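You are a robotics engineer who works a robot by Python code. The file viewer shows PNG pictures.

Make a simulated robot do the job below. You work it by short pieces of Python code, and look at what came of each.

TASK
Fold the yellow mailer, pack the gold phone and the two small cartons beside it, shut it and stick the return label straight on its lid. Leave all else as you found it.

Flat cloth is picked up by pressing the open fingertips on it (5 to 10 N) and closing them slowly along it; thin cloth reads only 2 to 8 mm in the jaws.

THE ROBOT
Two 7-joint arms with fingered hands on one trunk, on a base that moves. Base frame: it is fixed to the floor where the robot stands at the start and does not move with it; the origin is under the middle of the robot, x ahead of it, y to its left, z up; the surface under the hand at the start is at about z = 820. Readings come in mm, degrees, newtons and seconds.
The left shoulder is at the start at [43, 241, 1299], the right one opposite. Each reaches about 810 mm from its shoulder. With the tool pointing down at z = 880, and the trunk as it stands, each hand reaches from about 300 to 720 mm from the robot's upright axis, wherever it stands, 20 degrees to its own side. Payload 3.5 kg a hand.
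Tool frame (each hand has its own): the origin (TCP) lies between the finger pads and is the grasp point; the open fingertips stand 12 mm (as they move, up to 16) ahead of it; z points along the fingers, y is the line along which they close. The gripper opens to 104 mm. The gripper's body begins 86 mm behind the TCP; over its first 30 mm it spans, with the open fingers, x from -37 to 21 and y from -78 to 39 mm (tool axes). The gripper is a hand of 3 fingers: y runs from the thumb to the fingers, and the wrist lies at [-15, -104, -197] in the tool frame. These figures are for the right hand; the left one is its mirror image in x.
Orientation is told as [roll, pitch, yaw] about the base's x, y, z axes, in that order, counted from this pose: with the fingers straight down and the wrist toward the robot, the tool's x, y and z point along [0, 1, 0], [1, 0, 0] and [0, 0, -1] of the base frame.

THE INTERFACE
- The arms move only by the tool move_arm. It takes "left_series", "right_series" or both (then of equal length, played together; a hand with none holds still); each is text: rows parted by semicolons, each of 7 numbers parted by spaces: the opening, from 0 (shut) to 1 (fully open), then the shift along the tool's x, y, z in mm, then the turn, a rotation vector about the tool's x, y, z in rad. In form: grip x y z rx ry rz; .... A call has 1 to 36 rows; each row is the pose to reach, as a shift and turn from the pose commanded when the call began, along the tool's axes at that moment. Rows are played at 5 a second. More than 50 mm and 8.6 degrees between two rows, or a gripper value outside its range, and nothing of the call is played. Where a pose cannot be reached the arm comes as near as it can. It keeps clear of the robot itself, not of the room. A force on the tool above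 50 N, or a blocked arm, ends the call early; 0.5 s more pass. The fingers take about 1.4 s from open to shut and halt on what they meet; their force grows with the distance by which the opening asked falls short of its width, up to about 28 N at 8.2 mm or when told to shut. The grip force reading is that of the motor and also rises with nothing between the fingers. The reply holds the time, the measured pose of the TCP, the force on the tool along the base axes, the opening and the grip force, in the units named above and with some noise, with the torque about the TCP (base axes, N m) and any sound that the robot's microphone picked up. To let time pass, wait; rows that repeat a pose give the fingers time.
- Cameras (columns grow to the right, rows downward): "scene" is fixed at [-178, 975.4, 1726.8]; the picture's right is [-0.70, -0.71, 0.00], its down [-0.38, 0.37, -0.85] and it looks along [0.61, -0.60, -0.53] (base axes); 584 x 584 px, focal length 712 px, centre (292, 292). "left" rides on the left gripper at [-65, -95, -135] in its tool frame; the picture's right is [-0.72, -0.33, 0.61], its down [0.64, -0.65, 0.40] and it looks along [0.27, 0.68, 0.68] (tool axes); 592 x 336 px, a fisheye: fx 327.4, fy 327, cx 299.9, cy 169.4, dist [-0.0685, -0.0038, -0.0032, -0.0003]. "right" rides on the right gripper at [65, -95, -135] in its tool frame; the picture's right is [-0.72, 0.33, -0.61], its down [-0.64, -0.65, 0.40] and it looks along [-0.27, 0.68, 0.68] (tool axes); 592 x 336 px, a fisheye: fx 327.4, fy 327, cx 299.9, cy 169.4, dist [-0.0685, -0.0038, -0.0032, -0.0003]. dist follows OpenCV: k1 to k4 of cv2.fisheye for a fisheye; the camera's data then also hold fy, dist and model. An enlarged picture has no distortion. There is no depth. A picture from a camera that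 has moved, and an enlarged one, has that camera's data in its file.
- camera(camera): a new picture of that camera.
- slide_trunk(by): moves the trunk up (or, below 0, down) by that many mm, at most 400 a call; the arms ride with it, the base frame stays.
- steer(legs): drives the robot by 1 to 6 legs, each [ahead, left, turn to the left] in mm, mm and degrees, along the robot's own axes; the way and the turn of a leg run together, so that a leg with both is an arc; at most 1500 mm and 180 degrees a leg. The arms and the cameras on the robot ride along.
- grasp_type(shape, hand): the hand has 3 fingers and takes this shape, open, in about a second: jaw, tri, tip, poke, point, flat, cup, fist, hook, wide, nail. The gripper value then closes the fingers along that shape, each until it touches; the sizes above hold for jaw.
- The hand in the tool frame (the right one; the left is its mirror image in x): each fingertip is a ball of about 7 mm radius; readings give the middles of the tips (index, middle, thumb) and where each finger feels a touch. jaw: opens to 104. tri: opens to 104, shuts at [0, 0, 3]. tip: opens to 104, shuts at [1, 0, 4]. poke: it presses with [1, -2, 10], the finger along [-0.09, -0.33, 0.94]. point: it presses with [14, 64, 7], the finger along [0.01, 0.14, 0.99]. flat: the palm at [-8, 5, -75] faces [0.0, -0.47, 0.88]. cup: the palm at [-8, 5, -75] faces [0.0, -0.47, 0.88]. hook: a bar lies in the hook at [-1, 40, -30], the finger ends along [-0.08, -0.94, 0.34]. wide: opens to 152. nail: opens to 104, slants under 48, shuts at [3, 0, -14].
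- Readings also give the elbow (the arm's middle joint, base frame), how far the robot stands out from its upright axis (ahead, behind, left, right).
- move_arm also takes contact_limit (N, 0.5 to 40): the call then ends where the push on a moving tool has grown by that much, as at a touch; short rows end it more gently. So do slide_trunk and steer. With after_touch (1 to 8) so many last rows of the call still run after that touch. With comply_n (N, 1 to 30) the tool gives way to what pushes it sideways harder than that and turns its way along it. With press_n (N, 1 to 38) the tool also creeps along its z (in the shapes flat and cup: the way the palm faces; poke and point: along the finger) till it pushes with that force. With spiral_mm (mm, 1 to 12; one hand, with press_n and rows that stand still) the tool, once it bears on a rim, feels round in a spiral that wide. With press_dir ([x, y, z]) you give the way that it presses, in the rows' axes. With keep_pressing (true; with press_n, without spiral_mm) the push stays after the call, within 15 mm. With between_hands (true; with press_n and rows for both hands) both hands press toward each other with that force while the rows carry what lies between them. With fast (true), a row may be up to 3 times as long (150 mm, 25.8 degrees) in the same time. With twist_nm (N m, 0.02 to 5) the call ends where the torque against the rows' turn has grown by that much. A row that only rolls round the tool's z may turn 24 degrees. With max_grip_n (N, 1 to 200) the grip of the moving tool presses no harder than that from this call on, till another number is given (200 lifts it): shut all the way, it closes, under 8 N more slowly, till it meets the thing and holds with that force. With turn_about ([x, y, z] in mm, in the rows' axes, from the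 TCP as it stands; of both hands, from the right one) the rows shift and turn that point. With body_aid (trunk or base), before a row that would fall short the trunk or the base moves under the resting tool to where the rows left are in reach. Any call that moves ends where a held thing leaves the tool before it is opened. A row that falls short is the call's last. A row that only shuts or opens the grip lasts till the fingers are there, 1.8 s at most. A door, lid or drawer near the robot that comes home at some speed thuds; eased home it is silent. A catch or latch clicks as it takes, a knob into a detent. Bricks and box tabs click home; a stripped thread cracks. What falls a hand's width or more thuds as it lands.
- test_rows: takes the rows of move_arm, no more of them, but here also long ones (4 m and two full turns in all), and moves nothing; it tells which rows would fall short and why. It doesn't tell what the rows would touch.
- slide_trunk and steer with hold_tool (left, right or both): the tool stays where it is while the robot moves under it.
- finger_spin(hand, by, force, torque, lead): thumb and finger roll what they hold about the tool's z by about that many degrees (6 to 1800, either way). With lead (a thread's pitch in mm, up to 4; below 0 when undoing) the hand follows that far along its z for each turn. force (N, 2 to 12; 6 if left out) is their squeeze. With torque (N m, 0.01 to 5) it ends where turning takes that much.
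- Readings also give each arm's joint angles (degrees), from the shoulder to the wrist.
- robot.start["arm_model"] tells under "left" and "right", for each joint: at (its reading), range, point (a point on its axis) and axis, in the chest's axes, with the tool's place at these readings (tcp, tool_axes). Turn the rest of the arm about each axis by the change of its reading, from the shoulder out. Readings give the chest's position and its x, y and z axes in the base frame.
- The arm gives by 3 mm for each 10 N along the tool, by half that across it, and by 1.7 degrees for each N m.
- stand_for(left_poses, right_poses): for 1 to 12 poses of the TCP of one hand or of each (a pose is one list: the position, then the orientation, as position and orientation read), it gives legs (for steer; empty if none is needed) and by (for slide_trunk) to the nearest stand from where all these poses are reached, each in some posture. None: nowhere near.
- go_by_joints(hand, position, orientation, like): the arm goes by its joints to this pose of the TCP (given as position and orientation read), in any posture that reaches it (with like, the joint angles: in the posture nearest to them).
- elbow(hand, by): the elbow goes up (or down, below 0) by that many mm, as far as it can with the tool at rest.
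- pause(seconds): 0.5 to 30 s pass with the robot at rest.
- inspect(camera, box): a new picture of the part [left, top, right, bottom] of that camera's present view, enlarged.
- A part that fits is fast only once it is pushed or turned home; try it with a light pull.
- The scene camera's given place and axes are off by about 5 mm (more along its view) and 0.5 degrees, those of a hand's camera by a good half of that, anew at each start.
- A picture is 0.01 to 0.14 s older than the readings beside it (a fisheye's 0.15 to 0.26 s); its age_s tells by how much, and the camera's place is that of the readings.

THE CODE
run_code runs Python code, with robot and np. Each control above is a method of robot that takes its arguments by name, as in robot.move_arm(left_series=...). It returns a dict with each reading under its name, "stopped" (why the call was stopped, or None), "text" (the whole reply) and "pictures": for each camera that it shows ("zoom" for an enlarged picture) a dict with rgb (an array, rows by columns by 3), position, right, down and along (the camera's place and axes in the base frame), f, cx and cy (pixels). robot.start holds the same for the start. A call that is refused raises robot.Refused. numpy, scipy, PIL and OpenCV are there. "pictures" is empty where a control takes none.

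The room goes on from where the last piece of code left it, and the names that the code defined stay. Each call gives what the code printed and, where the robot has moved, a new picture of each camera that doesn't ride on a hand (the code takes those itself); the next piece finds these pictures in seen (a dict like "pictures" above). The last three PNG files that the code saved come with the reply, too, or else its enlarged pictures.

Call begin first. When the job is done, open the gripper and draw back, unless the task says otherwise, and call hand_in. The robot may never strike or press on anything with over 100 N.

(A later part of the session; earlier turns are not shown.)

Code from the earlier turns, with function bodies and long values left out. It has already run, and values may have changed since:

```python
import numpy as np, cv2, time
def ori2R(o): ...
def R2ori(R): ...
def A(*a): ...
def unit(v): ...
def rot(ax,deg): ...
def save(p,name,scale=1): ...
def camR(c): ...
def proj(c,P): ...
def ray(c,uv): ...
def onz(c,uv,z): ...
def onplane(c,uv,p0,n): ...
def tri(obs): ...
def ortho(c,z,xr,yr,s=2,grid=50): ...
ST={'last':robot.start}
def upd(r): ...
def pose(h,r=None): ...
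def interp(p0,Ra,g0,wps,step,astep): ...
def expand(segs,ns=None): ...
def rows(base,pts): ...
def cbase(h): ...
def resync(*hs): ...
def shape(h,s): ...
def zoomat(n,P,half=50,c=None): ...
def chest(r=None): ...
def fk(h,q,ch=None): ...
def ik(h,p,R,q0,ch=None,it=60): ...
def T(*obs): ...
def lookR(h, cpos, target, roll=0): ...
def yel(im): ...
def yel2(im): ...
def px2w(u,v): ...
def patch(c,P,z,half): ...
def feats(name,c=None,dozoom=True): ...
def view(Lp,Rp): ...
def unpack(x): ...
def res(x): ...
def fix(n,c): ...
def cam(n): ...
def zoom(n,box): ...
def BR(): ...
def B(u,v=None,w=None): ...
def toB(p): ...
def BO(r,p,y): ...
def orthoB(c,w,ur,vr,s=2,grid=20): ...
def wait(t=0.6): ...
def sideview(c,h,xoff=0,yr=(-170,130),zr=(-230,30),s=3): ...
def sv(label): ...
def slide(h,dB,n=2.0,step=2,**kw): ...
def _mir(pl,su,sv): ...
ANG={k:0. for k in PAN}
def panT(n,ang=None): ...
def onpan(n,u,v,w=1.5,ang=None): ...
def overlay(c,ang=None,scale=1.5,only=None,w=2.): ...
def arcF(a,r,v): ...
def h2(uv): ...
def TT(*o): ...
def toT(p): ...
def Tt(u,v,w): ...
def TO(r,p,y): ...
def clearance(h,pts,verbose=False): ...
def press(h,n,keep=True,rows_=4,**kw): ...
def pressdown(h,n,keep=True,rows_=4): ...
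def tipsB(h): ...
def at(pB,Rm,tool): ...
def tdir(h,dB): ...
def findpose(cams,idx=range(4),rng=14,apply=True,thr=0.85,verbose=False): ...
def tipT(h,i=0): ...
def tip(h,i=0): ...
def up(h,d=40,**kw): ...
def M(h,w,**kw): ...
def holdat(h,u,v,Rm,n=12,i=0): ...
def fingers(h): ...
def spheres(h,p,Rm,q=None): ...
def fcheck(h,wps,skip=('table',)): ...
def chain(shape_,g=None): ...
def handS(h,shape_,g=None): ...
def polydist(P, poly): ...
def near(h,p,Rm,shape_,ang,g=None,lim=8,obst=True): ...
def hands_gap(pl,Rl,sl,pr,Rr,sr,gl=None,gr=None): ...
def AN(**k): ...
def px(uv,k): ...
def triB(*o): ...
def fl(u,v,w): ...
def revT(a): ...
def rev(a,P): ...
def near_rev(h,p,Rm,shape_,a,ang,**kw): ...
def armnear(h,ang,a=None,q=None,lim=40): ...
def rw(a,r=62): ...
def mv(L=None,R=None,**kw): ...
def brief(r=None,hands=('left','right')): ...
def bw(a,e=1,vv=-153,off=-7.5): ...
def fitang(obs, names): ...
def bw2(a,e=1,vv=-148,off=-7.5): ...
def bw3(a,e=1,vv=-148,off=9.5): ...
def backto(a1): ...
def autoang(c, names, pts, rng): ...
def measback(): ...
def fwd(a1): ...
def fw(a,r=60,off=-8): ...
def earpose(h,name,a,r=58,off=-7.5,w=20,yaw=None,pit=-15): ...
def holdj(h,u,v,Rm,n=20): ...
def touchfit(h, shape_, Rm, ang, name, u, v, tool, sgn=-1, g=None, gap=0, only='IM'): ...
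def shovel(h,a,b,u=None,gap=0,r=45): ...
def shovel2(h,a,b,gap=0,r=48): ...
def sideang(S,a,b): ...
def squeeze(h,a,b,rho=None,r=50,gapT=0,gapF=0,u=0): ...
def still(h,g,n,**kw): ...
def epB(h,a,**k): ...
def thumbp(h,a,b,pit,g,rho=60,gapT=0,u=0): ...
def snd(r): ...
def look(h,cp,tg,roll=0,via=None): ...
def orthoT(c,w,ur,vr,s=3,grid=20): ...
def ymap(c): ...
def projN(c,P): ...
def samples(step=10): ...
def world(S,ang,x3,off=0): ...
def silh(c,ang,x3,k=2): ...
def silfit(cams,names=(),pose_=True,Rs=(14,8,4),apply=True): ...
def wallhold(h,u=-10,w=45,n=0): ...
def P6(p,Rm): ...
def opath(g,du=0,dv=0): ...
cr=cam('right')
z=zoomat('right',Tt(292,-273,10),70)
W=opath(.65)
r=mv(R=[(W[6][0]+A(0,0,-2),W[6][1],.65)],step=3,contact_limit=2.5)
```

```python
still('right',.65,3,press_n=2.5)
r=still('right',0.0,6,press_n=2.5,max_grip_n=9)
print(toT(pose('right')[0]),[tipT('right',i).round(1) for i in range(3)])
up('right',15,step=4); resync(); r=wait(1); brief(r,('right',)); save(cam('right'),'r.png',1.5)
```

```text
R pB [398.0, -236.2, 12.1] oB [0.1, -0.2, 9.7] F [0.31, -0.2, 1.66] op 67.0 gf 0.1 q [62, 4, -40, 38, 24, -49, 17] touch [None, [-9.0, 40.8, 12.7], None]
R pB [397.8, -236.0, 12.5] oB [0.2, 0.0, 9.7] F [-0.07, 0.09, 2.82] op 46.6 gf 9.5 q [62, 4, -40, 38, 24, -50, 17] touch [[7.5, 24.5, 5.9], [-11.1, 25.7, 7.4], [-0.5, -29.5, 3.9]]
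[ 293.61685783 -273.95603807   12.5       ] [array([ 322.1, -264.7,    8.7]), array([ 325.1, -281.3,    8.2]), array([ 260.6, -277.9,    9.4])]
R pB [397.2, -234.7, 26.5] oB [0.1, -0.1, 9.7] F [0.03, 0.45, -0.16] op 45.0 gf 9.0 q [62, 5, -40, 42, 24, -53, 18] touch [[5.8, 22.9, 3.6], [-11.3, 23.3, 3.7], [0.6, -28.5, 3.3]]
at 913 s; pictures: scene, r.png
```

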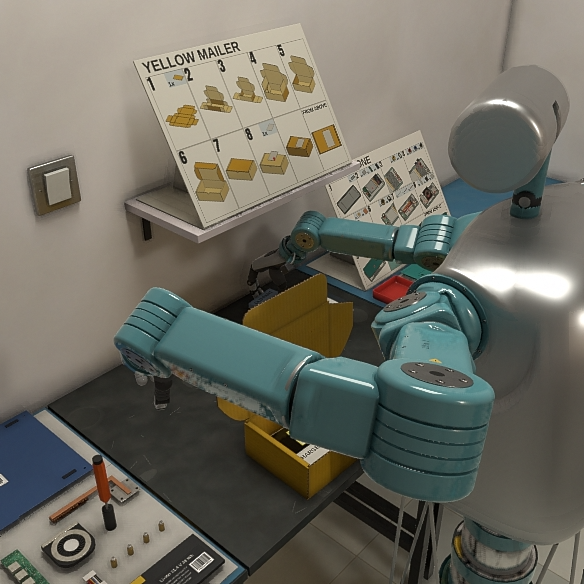

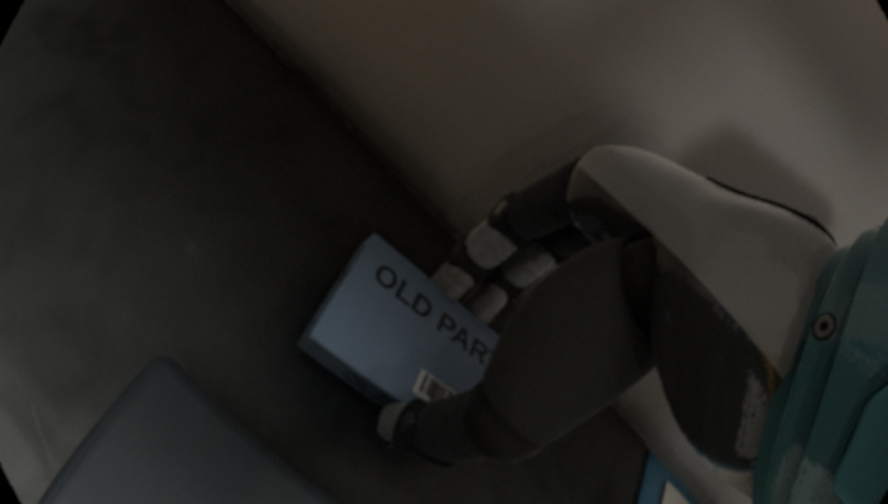

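```python
r=wait(1.5); brief(r,('right',))
assert r['right_opening']>42
W=opath(0.0)
r=mv(R=[W[4],W[3],W[2],W[1],(Tt(90,-310,135),TO(0,-20,12),0.0)],step=14)
r=upd(robot.steer(legs=[[-60,-10,0]])); resync(); brief(r,('right',)); print(r['robot x, y, heading'])
r=mv(R=[(Tt(0,-330,90),TO(0,0,5)),(Tt(0,-330,22),TO(0,0,5))],step=14)
r=mv(R=[(Tt(0,-330,8),TO(0,0,5))],step=2,contact_limit=2)
wait(); save(cam('right'),'r.png',1.5)
```

```text
R pB [397.2, -234.6, 26.5] oB [0.1, -0.1, 9.7] F [0.14, 0.03, -0.41] op 45.0 gf 8.8 q [62, 5, -40, 42, 24, -53, 18] touch [[5.9, 23.2, 3.9], [-11.0, 22.7, 3.9], [-0.3, -29.2, 2.4]]
  [chk] right {'shelf': (25, 5, 2)} reach 547 ikerr 0.1 [ 24.  40. -33. 131.  12. -70.  40.]
R pB [195.8, -283.8, 134.0] oB [-0.1, -19.7, 15.0] F [-0.4, -0.8, -0.3] op 45.1 gf 9.1 q [23, 40, -32, 131, 12, -71, 39] touch [[6.5, 23.3, 4.4], [-10.3, 22.2, 3.7], [1.1, -28.8, 3.5]]
R pB [138.0, -297.3, 135.1] oB [-0.1, -19.7, 15.0] F [0.8, 0.8, -0.7] op 45.0 gf 8.7 q [24, 40, -32, 131, 12, -71, 39] touch [[5.6, 22.6, 3.4], [-11.2, 23.2, 4.3], [-0.9, -29.1, 3.1]]
[101.7, 113.0, 2.8]
R pB [106.2, -307.4, 21.1] oB [-0.1, 0.1, 8.4] F [0.5, 0.2, -0.9] op 44.8 gf 8.7 q [22, 34, -37, 118, 14, -78, 41] touch [[6.2, 24.0, 4.3], [-10.7, 23.4, 4.7], [0.8, -29.1, 3.2]]
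STOPPED: stopped in row 7 (right hand): the force on the tool changed by as much as was asked; the commanded pose now l
R pB [107.5, -306.9, 13.1] oB [-0.1, 0.0, 8.3] F [1.1, 0.0, 0.5] op 44.8 gf 9.4 q [21, 34, -37, 117, 13, -76, 41] touch [[5.8, 24.3, 4.9], [-10.7, 23.4, 3.8], [0.2, -28.5, 2.5]]
at 926 s; pictures: scene, r.png
```

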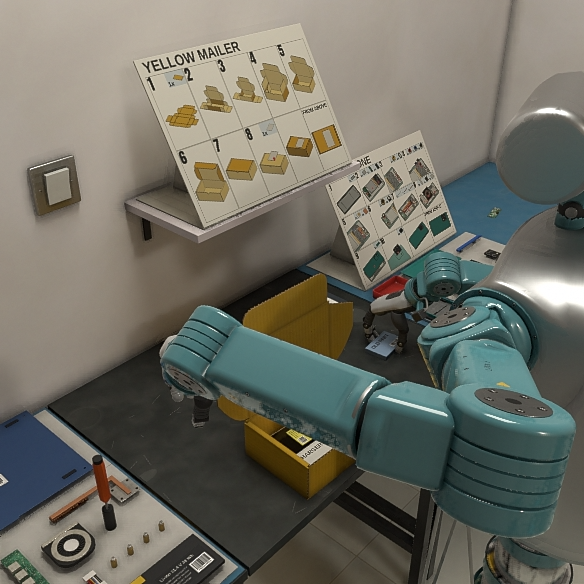

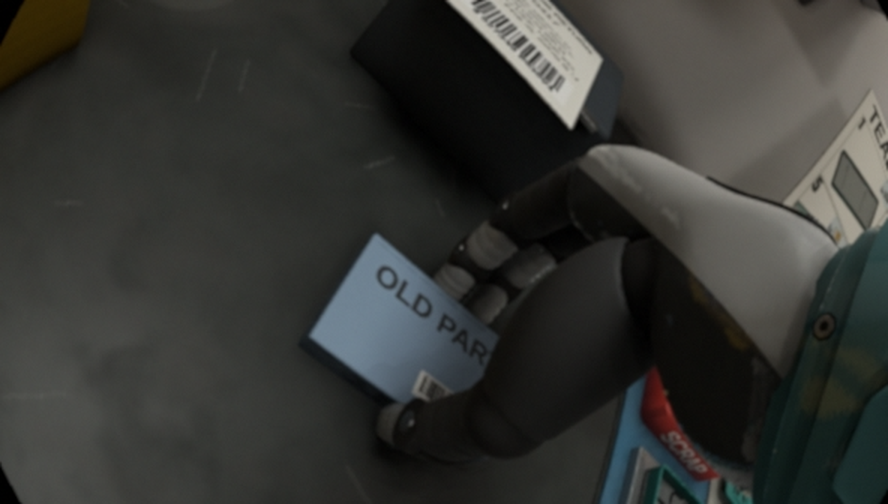

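```python
still('right',.65,4); up('right',45)
mv(R=[(Tt(0,-331,55),TO(0,0,95),.9)],step=14)
wait(); cr=cam('right'); save(cr,'r.png',1.5); save(np.hstack([orthoT(c,11,(-60,60),(-400,-260),4,10) for c in (cr,zoomat('scene',Tt(0,-330,10),80))]),'o.png')
print([tipT('right',i).round(1) for i in range(3)])
for v in (-44,-47): print(near('right',B(-34,v,14),BO(0,0,90),'jaw',ANG,g=.83,lim=8))
```

```text
R pB [107.6, -306.9, 13.0] oB [-0.1, 0.1, 8.3] F [0.18, 0.04, 0.24] op 69.8 gf 0.0 q [21, 34, -37, 117, 13, -76, 41] touch None
R pB [106.0, -311.5, 54.2] oB [-0.1, -0.3, 98.2] F [0.8, 0.5, -0.2] op 95.0 gf 0.0 q [46, 40, -44, 91, 87, -80, -64] touch None
[array([ -13.3, -280. ,   51.2]), array([   5. , -277.7,   50.4]), array([   2.5, -387.5,   51.5])]
{'I2:floor+': 6, 'I2t:floor+': 1, 'M2:floor+': 7, 'M2t:floor+': 1, 'T2t:floor+': 2, 'T1:innerR-': 4, 'T2:innerR-': 5, 'T2t:innerR-': 6, 'M2t:table': 7}
{'I2:floor+': 6, 'I2t:floor+': 1, 'M2:floor+': 7, 'M2t:floor+': 1, 'T2t:floor+': 2, 'T1:earFR+': 5, 'T2:earFR+': 7, 'T2t:earFR+': 8, 'T0:innerR-': 6, 'T1:innerR-': 1, 'T2:innerR-': 2, 'T2t:innerR-': 3, 'M2t:table': 7}
at 932 s; pictures: scene, r.png, o.png
```

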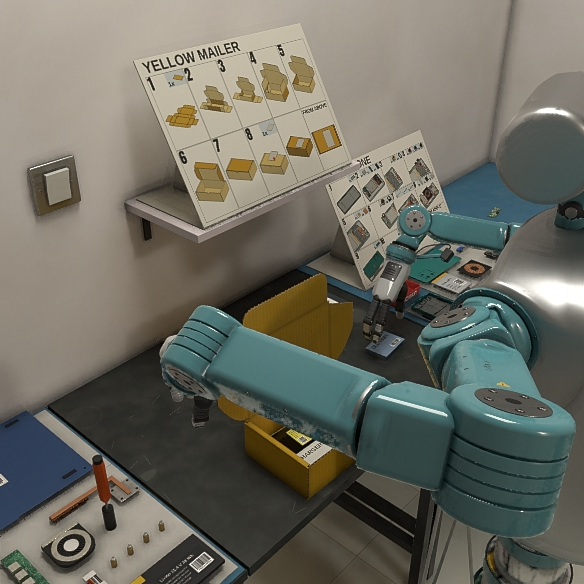

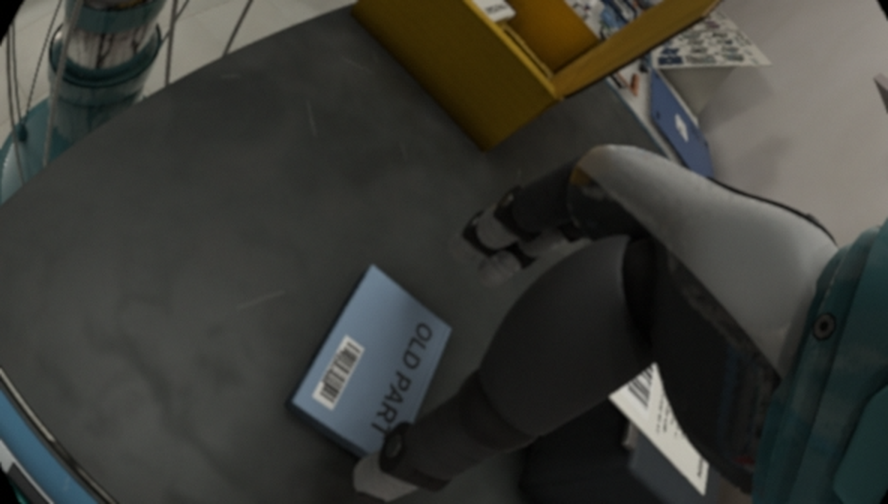

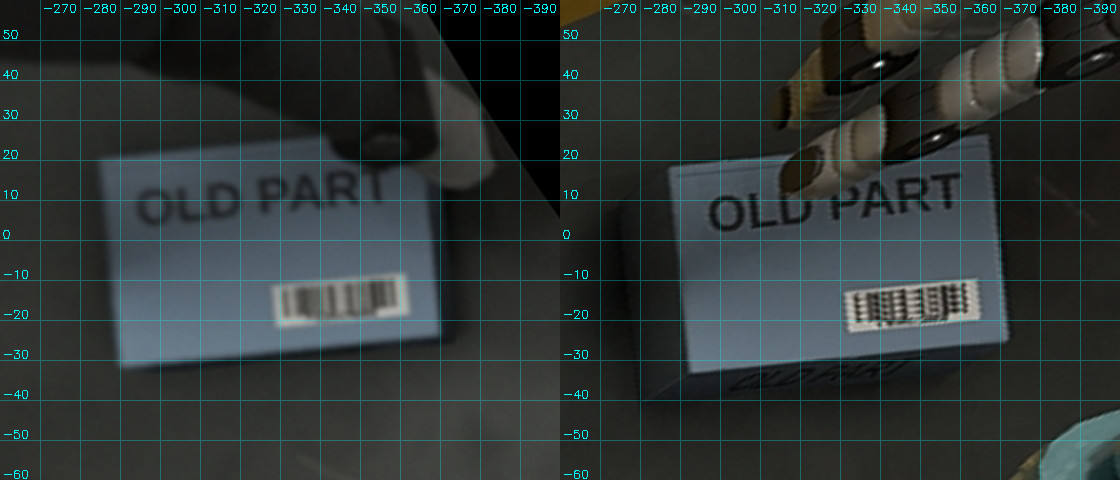

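```python
Rg=TO(0,0,95.6); pg=Tt(-3,-328.5,11)
mv(R=[(pg+A(0,0,25),Rg,.92),(pg+A(0,0,8),Rg,.92)],step=8)
r=mv(R=[(pg+A(0,0,-3),Rg,.92)],step=3,contact_limit=2.5)
still('right',.92,3,press_n=3)
r=still('right',0.0,6,press_n=3,max_grip_n=8)
print(toT(pose('right')[0]),[tipT('right',i).round(1) for i in range(3)])
up('right',15,step=4); resync(); r=wait(1.5); brief(r,('right',)); cr=cam('right'); save(cr,'r.png',1.5); print(toT(pose('right')[0]))
save(orthoT(cr,toT(pose('right')[0])[2],(-60,60),(-400,-260),4,10),'o.png')
```

```text
R pB [104.8, -309.3, 18.9] oB [-0.1, -0.4, 98.6] F [0.6, 0.2, 0.4] op 97.1 gf 0.2 q [43, 38, -45, 87, 85, -77, -68] touch None
STOPPED: stopped in row 4 (right hand): the force on the tool changed by as much as was asked; the commanded pose now l
R pB [104.0, -307.9, 11.0] oB [-0.2, -0.4, 98.6] F [0.8, 0.0, 1.5] op 97.1 gf 0.1 q [43, 38, -45, 86, 85, -76, -69] touch [None, [-8.4, 57.6, 12.3], None]
R pB [104.6, -307.1, 10.6] oB [-0.2, -0.5, 98.6] F [-0.18, 0.02, 1.54] op 95.9 gf 0.0 q [43, 38, -45, 86, 85, -76, -69] touch [None, [-8.1, 56.4, 12.1], None]
R pB [103.4, -307.7, 10.2] oB [0.0, -0.4, 98.5] F [-0.25, 0.4, 3.43] op 74.4 gf 8.1 q [43, 38, -45, 86, 85, -76, -69] touch [[5.8, 39.7, 4.3], [-10.1, 43.8, 7.9], [-0.8, -39.2, 4.0]]
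[  -4.36277435 -329.29489246   10.2       ] [array([ -14. , -284.6,    6.9]), array([   2.1, -281.9,    6.4]), array([   0. , -374.2,    6.6])]
R pB [103.9, -307.2, 24.5] oB [0.0, -0.2, 98.6] F [-0.07, -0.05, -0.17] op 74.1 gf 7.8 q [44, 39, -45, 88, 85, -77, -67] touch [[6.0, 39.8, 3.3], [-10.6, 40.1, 4.2], [-0.2, -38.5, 3.1]]
[  -3.83482143 -328.82450356   24.5       ]
at 940 s; pictures: scene, r.png, o.png
```

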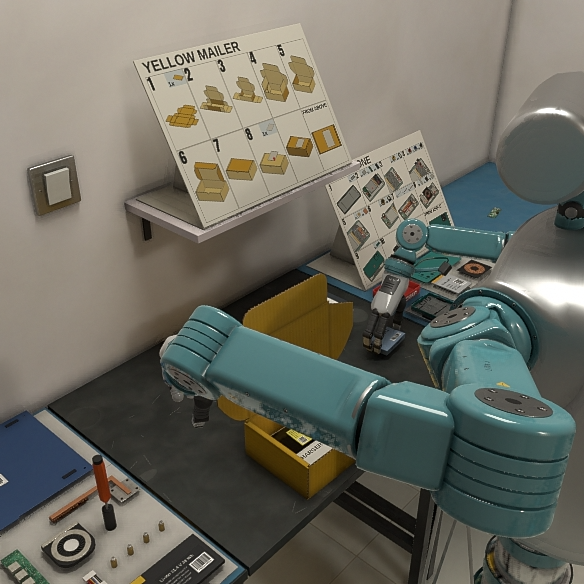

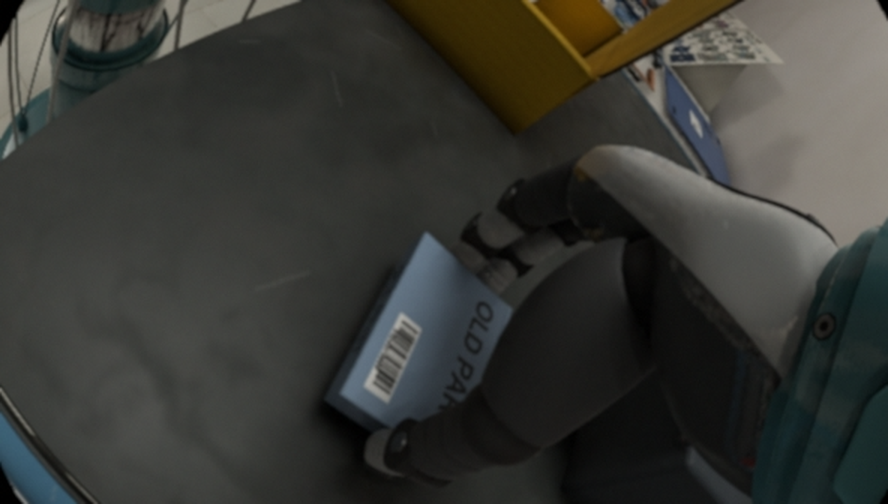

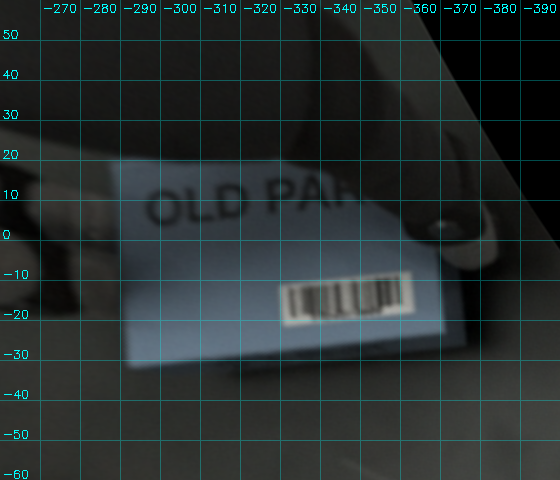

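```python
Rb=BO(0,0,90)
mv(R=[(B(20,-290,100),Rb),(B(-30,-220,108),Rb),(B(-36,-44,108),Rb)],step=14)
r=wait(); brief(r,('right',)); assert r['right_opening']>70
r=mv(R=[(B(-36,-44,24),Rb)],step=8,contact_limit=3)
if not r['stopped']: r=mv(R=[(B(-36,-44,9),Rb)],step=2,contact_limit=2)
r=wait(); brief(r,('right',)); cr=cam('right'); save(cr,'r.png',1.5); save(orthoB(cr,13,(-90,90),(-130,130),2.4),'o.png')
```

```text
R pB [-35.9, -45.2, 107.4] oB [0.2, 0.0, 90.3] F [-0.3, 0.2, 0.6] op 74.1 gf 8.0 q [48, 10, -62, 113, 52, -82, -7] touch [[6.4, 40.2, 4.5], [-10.2, 39.9, 3.6], [-0.3, -39.4, 3.3]]
R pB [-35.8, -45.6, 107.5] oB [0.1, -0.1, 90.3] F [-0.31, -0.01, -0.02] op 74.1 gf 8.2 q [47, 10, -62, 113, 52, -82, -7] touch [[5.9, 39.7, 4.1], [-10.0, 40.3, 4.3], [0.3, -40.1, 2.7]]
R pB [-36.1, -45.2, 23.5] oB [0.2, -0.1, 90.3] F [-0.5, -0.4, -0.4] op 73.8 gf 7.9 q [40, 12, -67, 105, 46, -70, -14] touch [[5.9, 39.7, 3.6], [-11.0, 40.0, 3.9], [-0.4, -39.6, 3.1]]
STOPPED: stopped in row 7 (right hand): the force on the tool changed by as much as was asked; the commanded pose now l
R pB [-38.0, -44.7, 15.0] oB [0.0, -0.1, 90.3] F [0.4, -0.4, 0.8] op 73.5 gf 8.0 q [40, 12, -67, 104, 46, -69, -15] touch [[5.9, 40.2, 4.0], [-11.4, 42.7, 5.9], [-0.2, -40.5, 2.7]]
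R pB [-37.9, -44.7, 15.0] oB [0.0, -0.1, 90.3] F [0.16, -0.15, 0.48] op 73.5 gf 8.3 q [40, 12, -67, 104, 46, -69, -15] touch [[5.8, 39.9, 3.8], [-10.5, 42.1, 5.7], [0.0, -40.2, 3.3]]
at 953 s; pictures: scene, r.png, o.png
```

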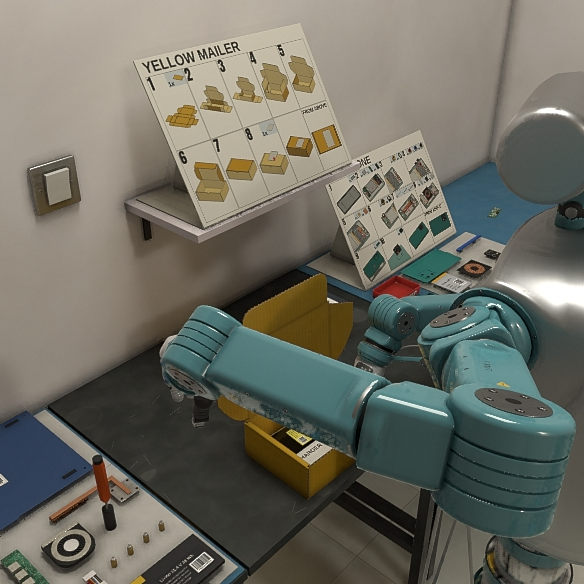

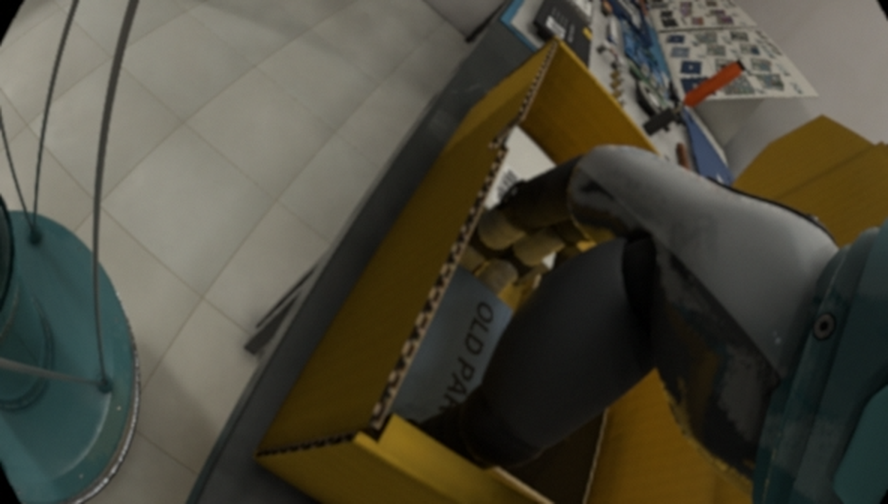

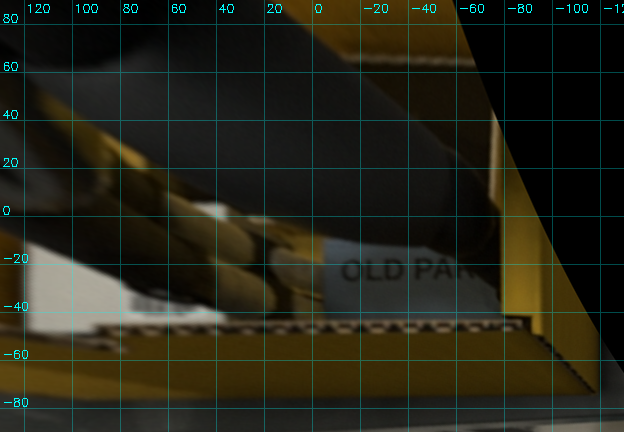

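```python
p,Rm=pose('right'); mv(R=[(p+BR()@A(2.5,0,0),Rm)],step=2)
still('right',.82,4); up('right',105,step=8,max_grip_n=200); resync()
mv(R=[(B(-20,-130,150),BO(0,0,90)),(B(0,-240,190),BO(0,0,75))],step=16)
r=upd(robot.steer(legs=[[-110,0,0],[0,150,0]])); resync(); print(r['robot x, y, heading'],toB(pose('right')[0]),toB(pose('left')[0]))
mv(R=(B(-40,-190,190),BO(0,0,50),1.0),L=(B(-60,230,200),BO(0,0,-60),1.0))
wait(); cr=cam('right'); cl=cam('left'); cs=cam('scene')
silfit([cr,cl,cs],['lid','dustL','dustR','tuck'],Rs=(8,3))
save(overlay(cl),'l.png'); save(zoomat('right',B(0,0,20),130),'z.png'); save(np.hstack([orthoB(c,13,(-90,90),(-130,130),2.4) for c in (cr,cl)]),'o.png')
```

```text
R pB [-35.2, -45.9, 15.3] oB [0.0, 0.0, 90.3] F [-0.5, 0.0, 0.8] op 73.3 gf 7.6 q [40, 12, -67, 104, 46, -69, -16] touch [[6.1, 40.3, 4.7], [-11.3, 40.7, 5.3], [0.2, -40.1, 3.5]]
R pB [-35.2, -46.0, 15.2] oB [0.0, 0.0, 90.3] F [0.01, -0.14, 0.01] op 83.7 gf 0.0 q [40, 12, -67, 104, 46, -69, -16] touch None
R pB [-0.5, -240.1, 191.5] oB [-0.2, -0.1, 75.3] F [-0.1, 1.1, 0.1] op 82.4 gf 0.0 q [45, 41, -36, 136, 73, -88, -2] touch None
[-17.4, 256.6, 2.6] [-119.71511907  -94.41366866  191.6       ] [-194.26680668  471.66553593  329.7       ]
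L pB [-61.7, 230.4, 200.4] oB [0.3, 0.2, -60.0] F [-0.8, -0.3, -0.4] op 97.5 gf 0.1 q [48, 56, -33, 120, 84, -79, -14] touch None
R pB [-41.0, -189.8, 191.2] oB [0.2, -0.1, 49.7] F [0.6, -0.3, 0.7] op 98.5 gf 0.1 q [39, 53, -24, 127, 70, -82, 4] touch None
silfit [0.7 0.7 0.3] {'lid': np.float64(-6.5), 'dustL': np.float64(1.4), 'dustR': np.float64(6.2), 'tuck': np.float64(11.0)} n [130, 158, 222] med 0.65
box T [-89.9 -15.6   0. ] 0.45
at 973 s; pictures: scene, l.png, z.png, o.png
```

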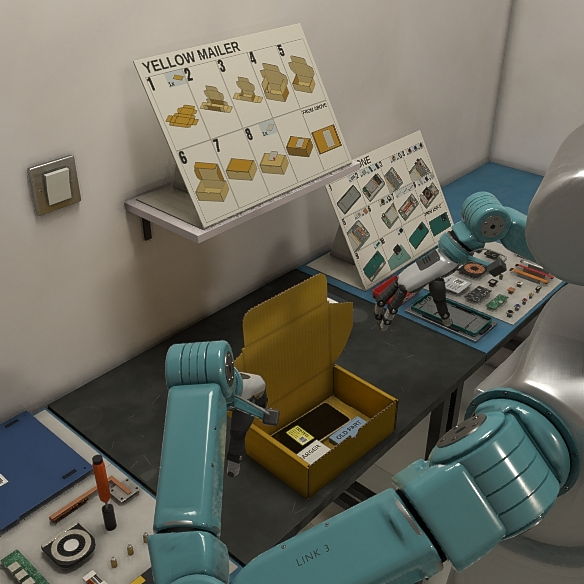

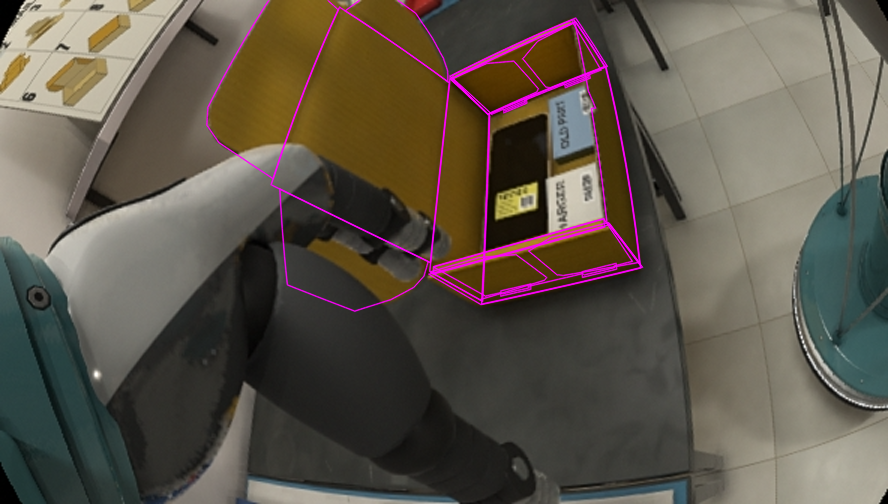

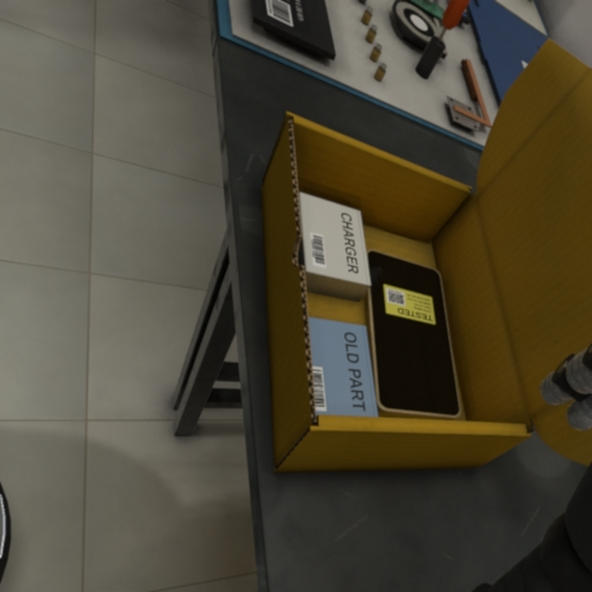

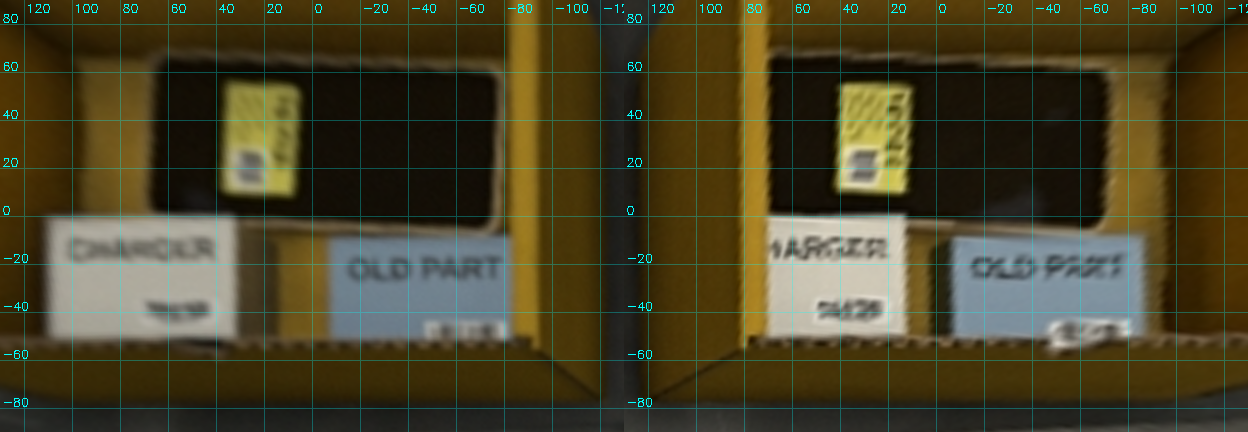

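```python
code='''
def twopt(h,T_,F_,zdes,fx=-11.):
    sx=1 if h=='right' else -1; D=np.asarray(F_,float)-np.asarray(T_,float); L=np.linalg.norm(D)
    sep=np.sqrt(max(L*L-fx*fx,1)); g=(sep-15)/104
    tT=A(0,-sep/2,3); tF=A(fx*sx,sep/2,4); d=unit(tF-tT); D=D/L
    zt=unit(A(0,0,1)-d*d[2]); zd=unit(np.asarray(zdes,float)-D*(D@np.asarray(zdes,float)))
    Rb=np.c_[D,zd,np.cross(D,zd)]@np.c_[d,zt,np.cross(d,zt)].T; Rm=BR()@Rb
    return at(T_,Rm,tT),Rm,float(np.clip(g,0,1))
def dust1(h,a,gap=0,r=47,sT=82,sF=122,ang0=None):
    S='R' if h=='right' else 'L'; sv=-1 if h=='right' else 1; ang=dict(ang0 or ANG); ang['dust'+S]=a
    T_=onpan('dust'+S,145.5+sT,sv*(105+r),-7-gap,ang)
    vF=np.interp(a,[0,30,60,90,120],[97,93,84,70,52])
    F_=onpan('lid',145.5+sF,sv*vF,10+gap,ang)
    return twopt(h,T_,F_,(np.interp(a,[0,45,90],[0,.15,.3]),-sv*.35,-1))+(ang,)
'''
open('lib10.py','w').write(code); exec(code)
print(ANG)
for a,gap in [(0,9),(0,4),(0,0),(15,0),(30,0),(45,0),(60,0),(75,0),(90,0),(105,0)]:
    p,Rm,g,ang=dust1('right',a,gap); pl,Rl,gl,al=dust1('left',a,gap)
    print(a,gap,toB(p).round(0),R2ori(Rm).round(0),round(g,2),near('right',p,Rm,'jaw',ang,g=g,lim=4),hands_gap(pl,Rl,'jaw',p,Rm,'jaw',gl=gl,gr=g)[0],'wr',toB(p+Rm@A(-15,-104,-197)).round(0), {k:v for k,v in near('left',pl,Rl,'jaw',al,g=gl,lim=-9).items()})
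```

```text
{'floor': 0.0, 'front': 90, 'back': np.float64(88.46532075303416), 'lid': np.float64(-6.478959315474662), 'tuck': np.float64(11.037652855474875), 'earFL': 94, 'earBL': 93, 'sideL': 90, 'topL': 90, 'innerL': 90, 'dustL': np.float64(1.4460560986224962), 'earFR': 90, 'earBR': 90, 'sideR': 90, 'topR': 90, 'innerR': 90, 'dustR': np.float64(6.210233318224628)}
0 9 [  86. -129.  176.] [-15. -35. 128.] 0.58 {} 180 wr [ 177. -306.  276.] {}
0 4 [  85. -129.  176.] [-13. -36. 120.] 0.54 {'T2t:dustR-': 3} 180 wr [ 159. -315.  273.] {}
0 0 [  85. -128.  176.] [-11. -36. 113.] 0.52 {'M2:lid+': 2, 'M2t:lid+': 1, 'M2t:dustR+': 4, 'T1:dustR-': 1, 'T2:dustR-': 0, 'T2t:dustR-': -1} 180 wr [ 142. -321.  272.] {}
15 0 [  78. -126.  177.] [ -9. -35. 100.] 0.52 {'M2:lid+': 2, 'M2t:lid+': 1, 'T1:dustR-': 2, 'T2:dustR-': 0, 'T2t:dustR-': -1} 174 wr [  97. -324.  279.] {}
30 0 [  72. -123.  178.] [ -7. -34.  88.] 0.52 {'M2:lid+': 2, 'M2t:lid+': 1, 'T1:dustR-': 3, 'T2:dustR-': 1, 'T2t:dustR-': -1} 168 wr [  55. -318.  285.] {}
45 0 [  66. -117.  179.] [ -5. -32.  78.] 0.53 {'M1:lid+': 3, 'M2:lid+': 2, 'M2t:lid+': 1, 'M1:tuck+': 4, 'T2:dustR-': 1, 'T2t:dustR-': -1} 154 wr [  20. -303.  292.] {}
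60 0 [  62. -109.  180.] [ -4. -31.  68.] 0.53 {'M1:lid+': 3, 'M2:lid+': 2, 'M2t:lid+': 1, 'M1:tuck+': 3, 'T2:dustR-': 2, 'T2t:dustR-': -1} 140 wr [ -10. -285.  297.] {}
75 0 [  59. -100.  180.] [ -3. -30.  61.] 0.54 {'M1:lid+': 2, 'M2:lid+': 2, 'M2t:lid+': 1, 'M1:tuck+': 3, 'T2:dustR-': 3, 'T2t:dustR-': -1} 122 wr [ -31. -265.  301.] {}
90 0 [ 57. -90. 181.] [ -3. -30.  56.] 0.53 {'M1:lid+': 2, 'M2:lid+': 2, 'M2t:lid+': 1, 'M1:tuck+': 2, 'T2:dustR-': 4, 'T2t:dustR-': -1} 104 wr [ -47. -247.  300.] {}
105 0 [ 57. -79. 181.] [ -2. -31.  53.] 0.51 {'M1:lid+': 2, 'M2:lid+': 2, 'M2t:lid+': 1, 'M1:tuck+': 2, 'T2t:dustR-': -1} 85 wr [ -53. -234.  298.] {}
at 973 s; pictures: none, as the robot has not moved
```

```python
def both(f,*a,**k): return f('left',*a,**k),f('right',*a,**k)
l,r_=both(dust1,0,12)
for d in (100,70,40,20):
    print(d,[near(h,q[0]-q[1][:,2]*d,q[1],'jaw',ANG,g=q[2],lim=8) for h,q in (('left',l),('right',r_))],toB(r_[0]-r_[1][:,2]*d).round(0))
mv(R=(B(-60,-230,250),BO(0,-15,75),.62),L=(B(-60,230,250),BO(0,-15,-75),.62))
r=upd(robot.steer(legs=[[85,0,0]])); resync(); print(r['robot x, y, heading'])
def pre(q,d): return (q[0]-q[1][:,2]*d,q[1],q[2])
seq=[both(dust1,a) for a in (0,30,60,90,105)]
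mv(L=[pre(l,90),l[:3]]+[s[0][:3] for s in seq],R=[pre(r_,90),r_[:3]]+[s[1][:3] for s in seq],test=True)
```

```text
100 [{}, {}] [ 101. -188.  255.]
70 [{}, {}] [  97. -170.  231.]
40 [{}, {}] [  92. -153.  207.]
20 [{}, {}] [  89. -141.  191.]
L pB [-60.9, 229.3, 248.3] oB [0.1, -15.0, -74.9] F [0.8, 0.3, 1.1] op 62.5 gf 0.0 q [45, 57, -22, 113, 105, -77, -37] touch None
R pB [-62.2, -231.0, 249.3] oB [-0.4, -15.1, 75.2] F [-0.3, 0.2, 0.1] op 57.4 gf 0.1 q [30, 60, -5, 118, 105, -78, -36] touch None
[69.0, 261.0, 3.2]
  [chk] left {} reach 553 ikerr 0.2 [ 30.  39. -36. 128.  48. -47.   1.]
  [chk] right {'shelf': (23, 5, 6)} reach 534 ikerr 0.2 [ 19.  42. -24. 132.  49. -49.  -1.]
every row is in reach
left fingertips at the last pose, as now bent (base frame): [[530.0, 308.0, 1018.0], [544.0, 318.0, 1019.0], [493.0, 365.0, 979.0]]
right fingertips at the last pose, as now bent (base frame): [[530.0, 213.0, 1018.0], [544.0, 203.0, 1019.0], [494.0, 155.0, 978.0]]
at 978 s; pictures: scene
```

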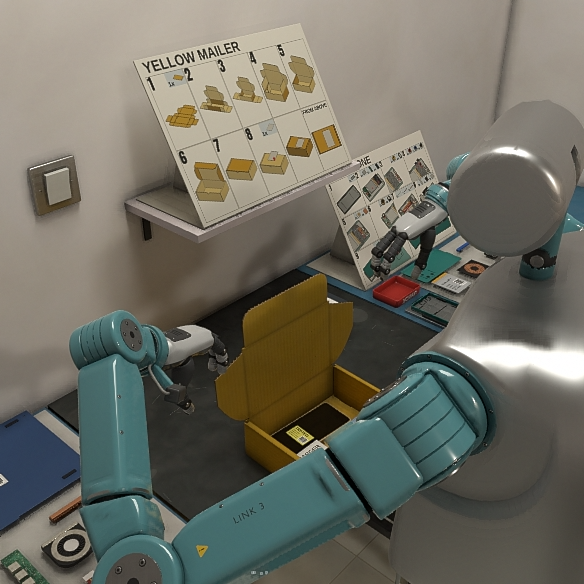

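```python
l,r_=both(dust1,0,8)
mv(L=[pre(l,75)],R=[pre(r_,75)],step=14)
wait(); cr=cam('right'); cl=cam('left'); cs=cam('scene')
silfit([cr,cl,cs],['lid','dustL','dustR','tuck'],Rs=(8,3))
save(overlay(cl),'l.png'); save(overlay(cr),'r.png')
```

```text
L pB [95.1, 174.0, 235.9] oB [14.7, -34.9, -126.5] F [-0.7, 0.0, 1.3] op 60.4 gf 0.0 q [66, 25, -33, 55, 119, -110, -93] touch None
R pB [94.9, -173.6, 237.4] oB [-15.0, -34.8, 126.5] F [0.7, 0.3, 0.0] op 60.4 gf 0.0 q [59, 33, -27, 65, 121, -108, -90] touch None
silfit [ 3.2 -1.1 -0.1] {'lid': np.float64(-2.4), 'dustL': np.float64(0.0), 'dustR': np.float64(4.1), 'tuck': np.float64(-1.4)} n [208, 160, 148] med 0.51
box T [-86.8 -16.9   0. ] 0.36
at 981 s; pictures: scene, l.png, r.png
```

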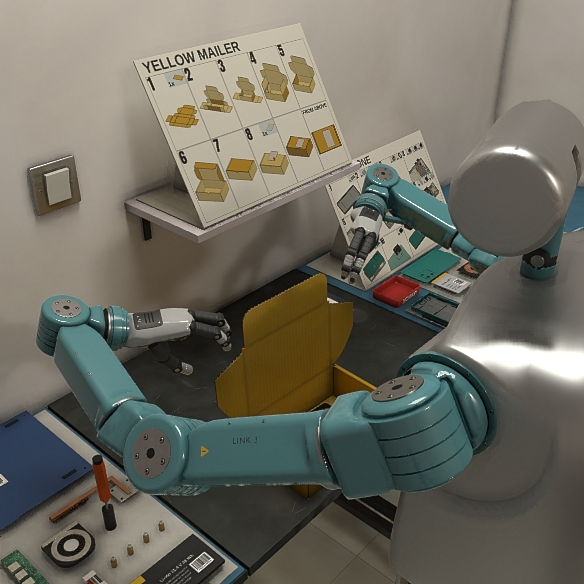

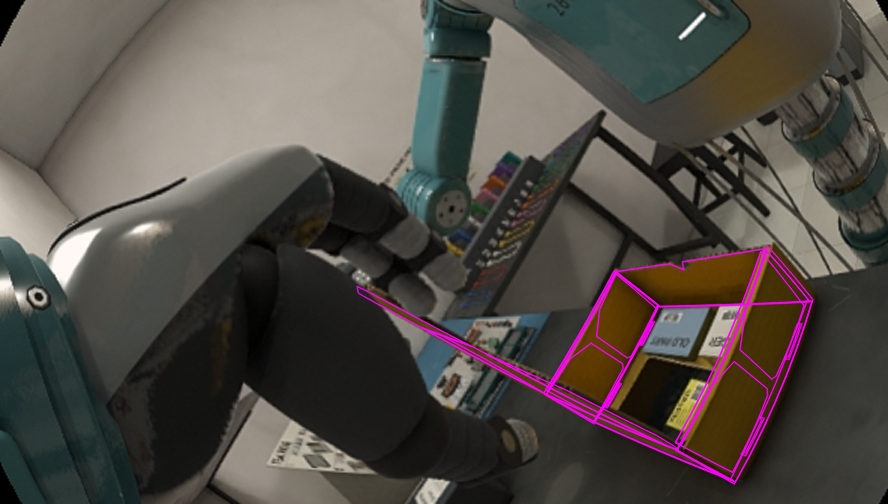

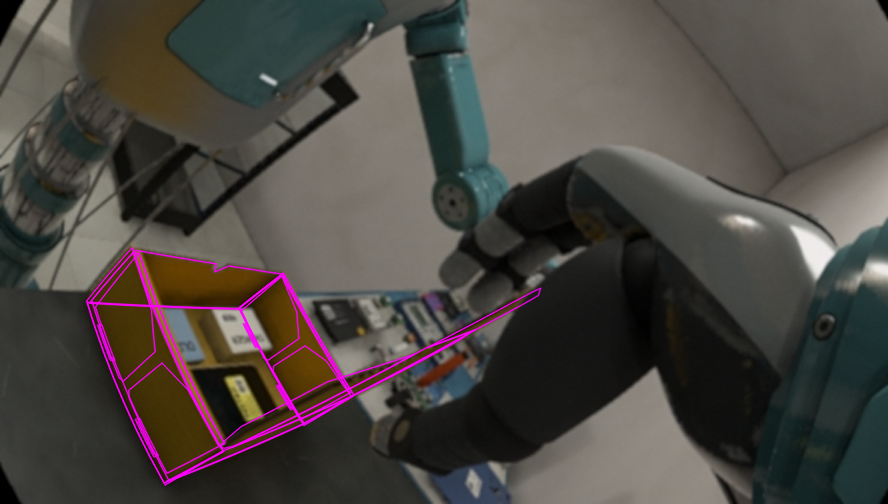

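```python
ANG['dustL']=ANG['dustR']=2
def mv2(qs,**kw): return mv(L=[q[0][:3] for q in qs],R=[q[1][:3] for q in qs],**kw)
q=both(dust1,0,8)
r=mv2([(pre(q[0],50),pre(q[1],50)),q],step=8,contact_limit=2.5,max_grip_n=200)
assert not r['stopped']
r=mv2([both(dust1,0,3),both(dust1,0,0)]+[both(dust1,a) for a in (10,20,30,45)],step=4,astep=3)
r=wait(); brief(r); cr=cam('right'); cl=cam('left'); a_=AN(dustL=45,dustR=45)
save(overlay(cl,a_),'l.png'); save(overlay(cr,a_),'r.png')
```

```text
L pB [79.0, 129.3, 178.2] oB [15.0, -32.8, -128.5] F [0.0, 0.3, -0.7] op 60.4 gf 0.0 q [61, 23, -40, 59, 118, -102, -99] touch None
R pB [78.0, -130.2, 176.7] oB [-15.3, -32.7, 128.6] F [-0.2, 0.1, 0.8] op 60.4 gf 0.0 q [54, 31, -33, 68, 118, -102, -96] touch None
L pB [59.1, 118.5, 179.8] oB [7.0, -33.0, -80.2] F [0.0, 2.7, 1.4] op 54.7 gf 0.1 q [37, 44, -34, 109, 101, -52, -54] touch [None, [16.6, 35.0, 10.4], [-5.0, -31.7, 3.0]]
R pB [60.0, -117.0, 179.7] oB [-7.0, -33.2, 79.7] F [-0.6, -2.9, 1.8] op 54.8 gf 0.1 q [27, 52, -25, 114, 104, -49, -55] touch [None, [-16.4, 33.7, 9.9], [4.3, -32.5, 3.3]]
L pB [59.0, 118.5, 179.7] oB [7.0, -32.8, -80.1] F [0.84, 2.73, 0.38] op 55.4 gf 0.1 q [37, 44, -34, 109, 101, -52, -54] touch [None, [15.7, 34.7, 9.3], [-5.9, -32.2, 2.4]]
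R pB [59.9, -117.0, 179.6] oB [-7.0, -33.2, 79.7] F [-0.26, -3.15, 1.29] op 54.8 gf 0.1 q [27, 52, -25, 114, 104, -49, -55] touch [None, [-15.7, 34.0, 11.6], [5.4, -34.1, 3.9]]
at 989 s; pictures: scene, l.png, r.png
```

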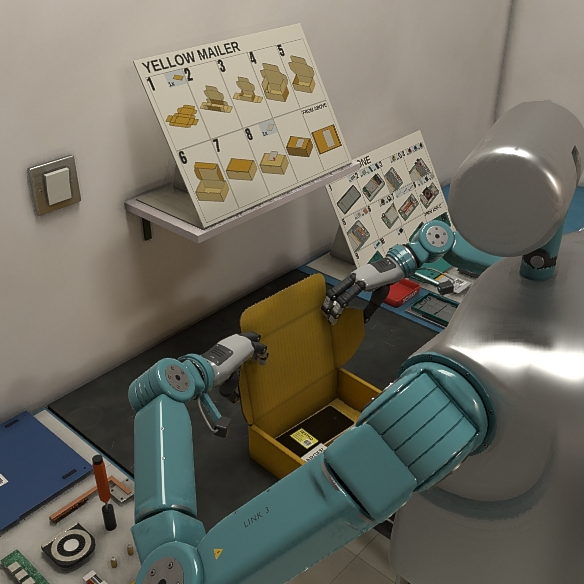

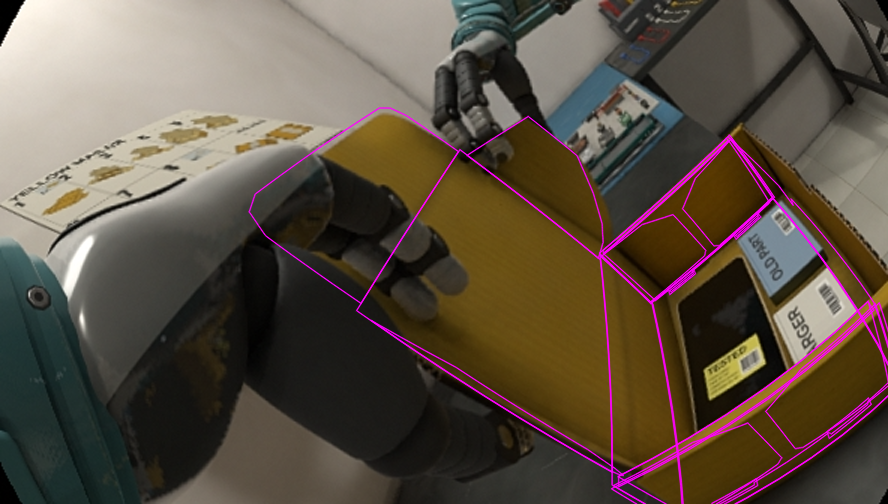

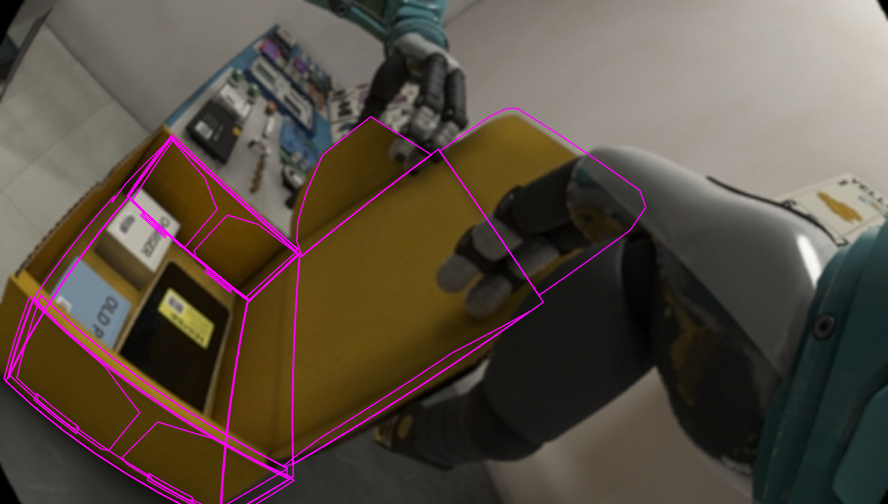

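```python
cs=cam('scene'); ANG.update(dustL=45,dustR=45)
silfit([cr,cl,cs],['lid','dustL','dustR'],Rs=(20,12,6,3))
save(overlay(cl),'l.png'); save(overlay(cr),'r.png')
for a in (45,60,75,95):
    p,Rm,g,ang=dust1('right',a); print(a,toB(p).round(0),R2ori(Rm).round(0),round(g,2))
print(toB(pose('right')[0]))
```

```text
silfit [-11.7   0.7  -0.4] {'lid': np.float64(-7.2), 'dustL': np.float64(41.3), 'dustR': np.float64(37.7)} n [115, 98, 136] med 0.72
box T [-98.4 -15.6   0. ] -0.06
45 [  68. -117.  179.] [ -5. -31.  77.] 0.53
60 [  63. -109.  180.] [ -4. -30.  67.] 0.53
75 [  60. -100.  180.] [ -3. -29.  60.] 0.54
95 [ 58. -86. 181.] [ -3. -29.  54.] 0.52
[  72.5029584 -117.1934161  179.6      ]
at 989 s; pictures: l.png, r.png
```

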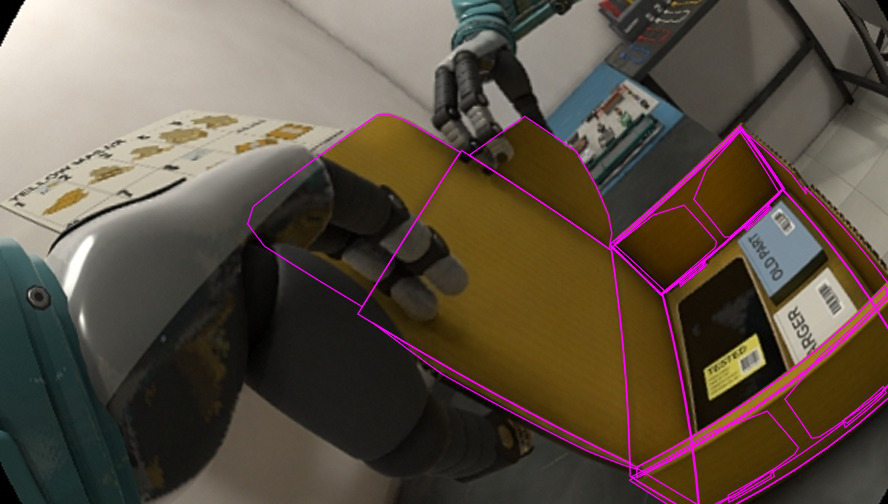

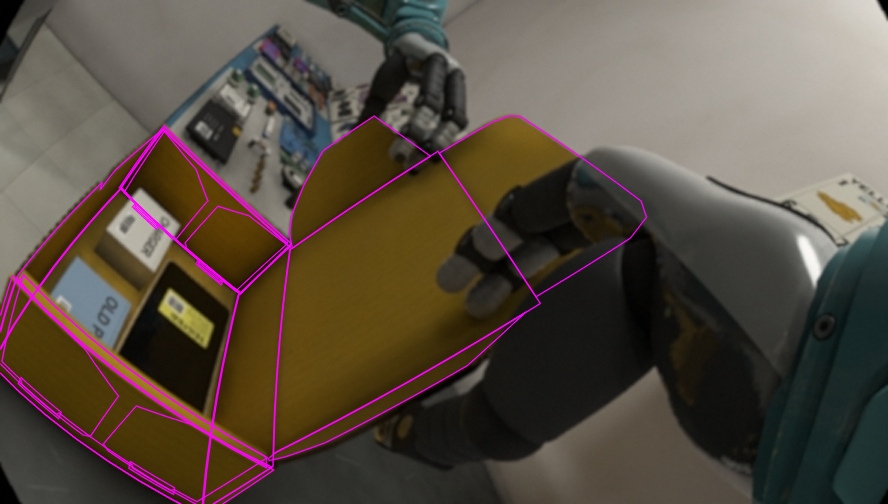

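```python
ANG['lid']=-8.5
r=mv2([both(dust1,a) for a in (52,60,68,76,84,92,99)],step=4,astep=3)
r=wait(); brief(r); cr=cam('right'); cl=cam('left'); cs=cam('scene'); ANG.update(dustL=93,dustR=93)
silfit([cr,cl,cs],['lid','dustL','dustR'],Rs=(14,6,3))
save(overlay(cl),'l.png'); save(overlay(cr),'r.png')
```

```text
L pB [61.8, 84.5, 183.9] oB [2.4, -28.9, -53.1] F [-0.6, 2.5, 1.2] op 54.1 gf 0.1 q [33, 41, -38, 128, 50, -49, 2] touch [None, [17.6, 50.2, -4.1], [-2.5, -30.6, 5.5]]
R pB [59.9, -82.5, 181.6] oB [-2.3, -28.5, 52.9] F [-0.9, -1.7, -0.5] op 54.8 gf 0.0 q [23, 47, -28, 134, 48, -48, 5] touch [None, None, [3.3, -30.4, 5.0]]
L pB [61.9, 84.5, 183.4] oB [2.3, -28.8, -53.0] F [0.11, 2.18, 0.63] op 54.1 gf 0.0 q [33, 41, -38, 128, 50, -49, 2] touch [None, [17.3, 50.7, -4.6], [-4.5, -29.9, 5.0]]
R pB [59.8, -82.5, 181.6] oB [-2.3, -28.6, 52.9] F [-0.49, -1.92, -0.28] op 55.0 gf 0.0 q [23, 47, -28, 134, 48, -48, 5] touch [None, [-16.9, 50.4, -4.6], [3.5, -30.9, 5.0]]
silfit [-5.5  1.2 -0.4] {'lid': np.float64(-11.0), 'dustL': np.float64(101.6), 'dustR': np.float64(96.9)} n [108, 84, 118] med 0.66
box T [-103.8  -14.1    0. ] -0.46
at 993 s; pictures: scene, l.png, r.png
```

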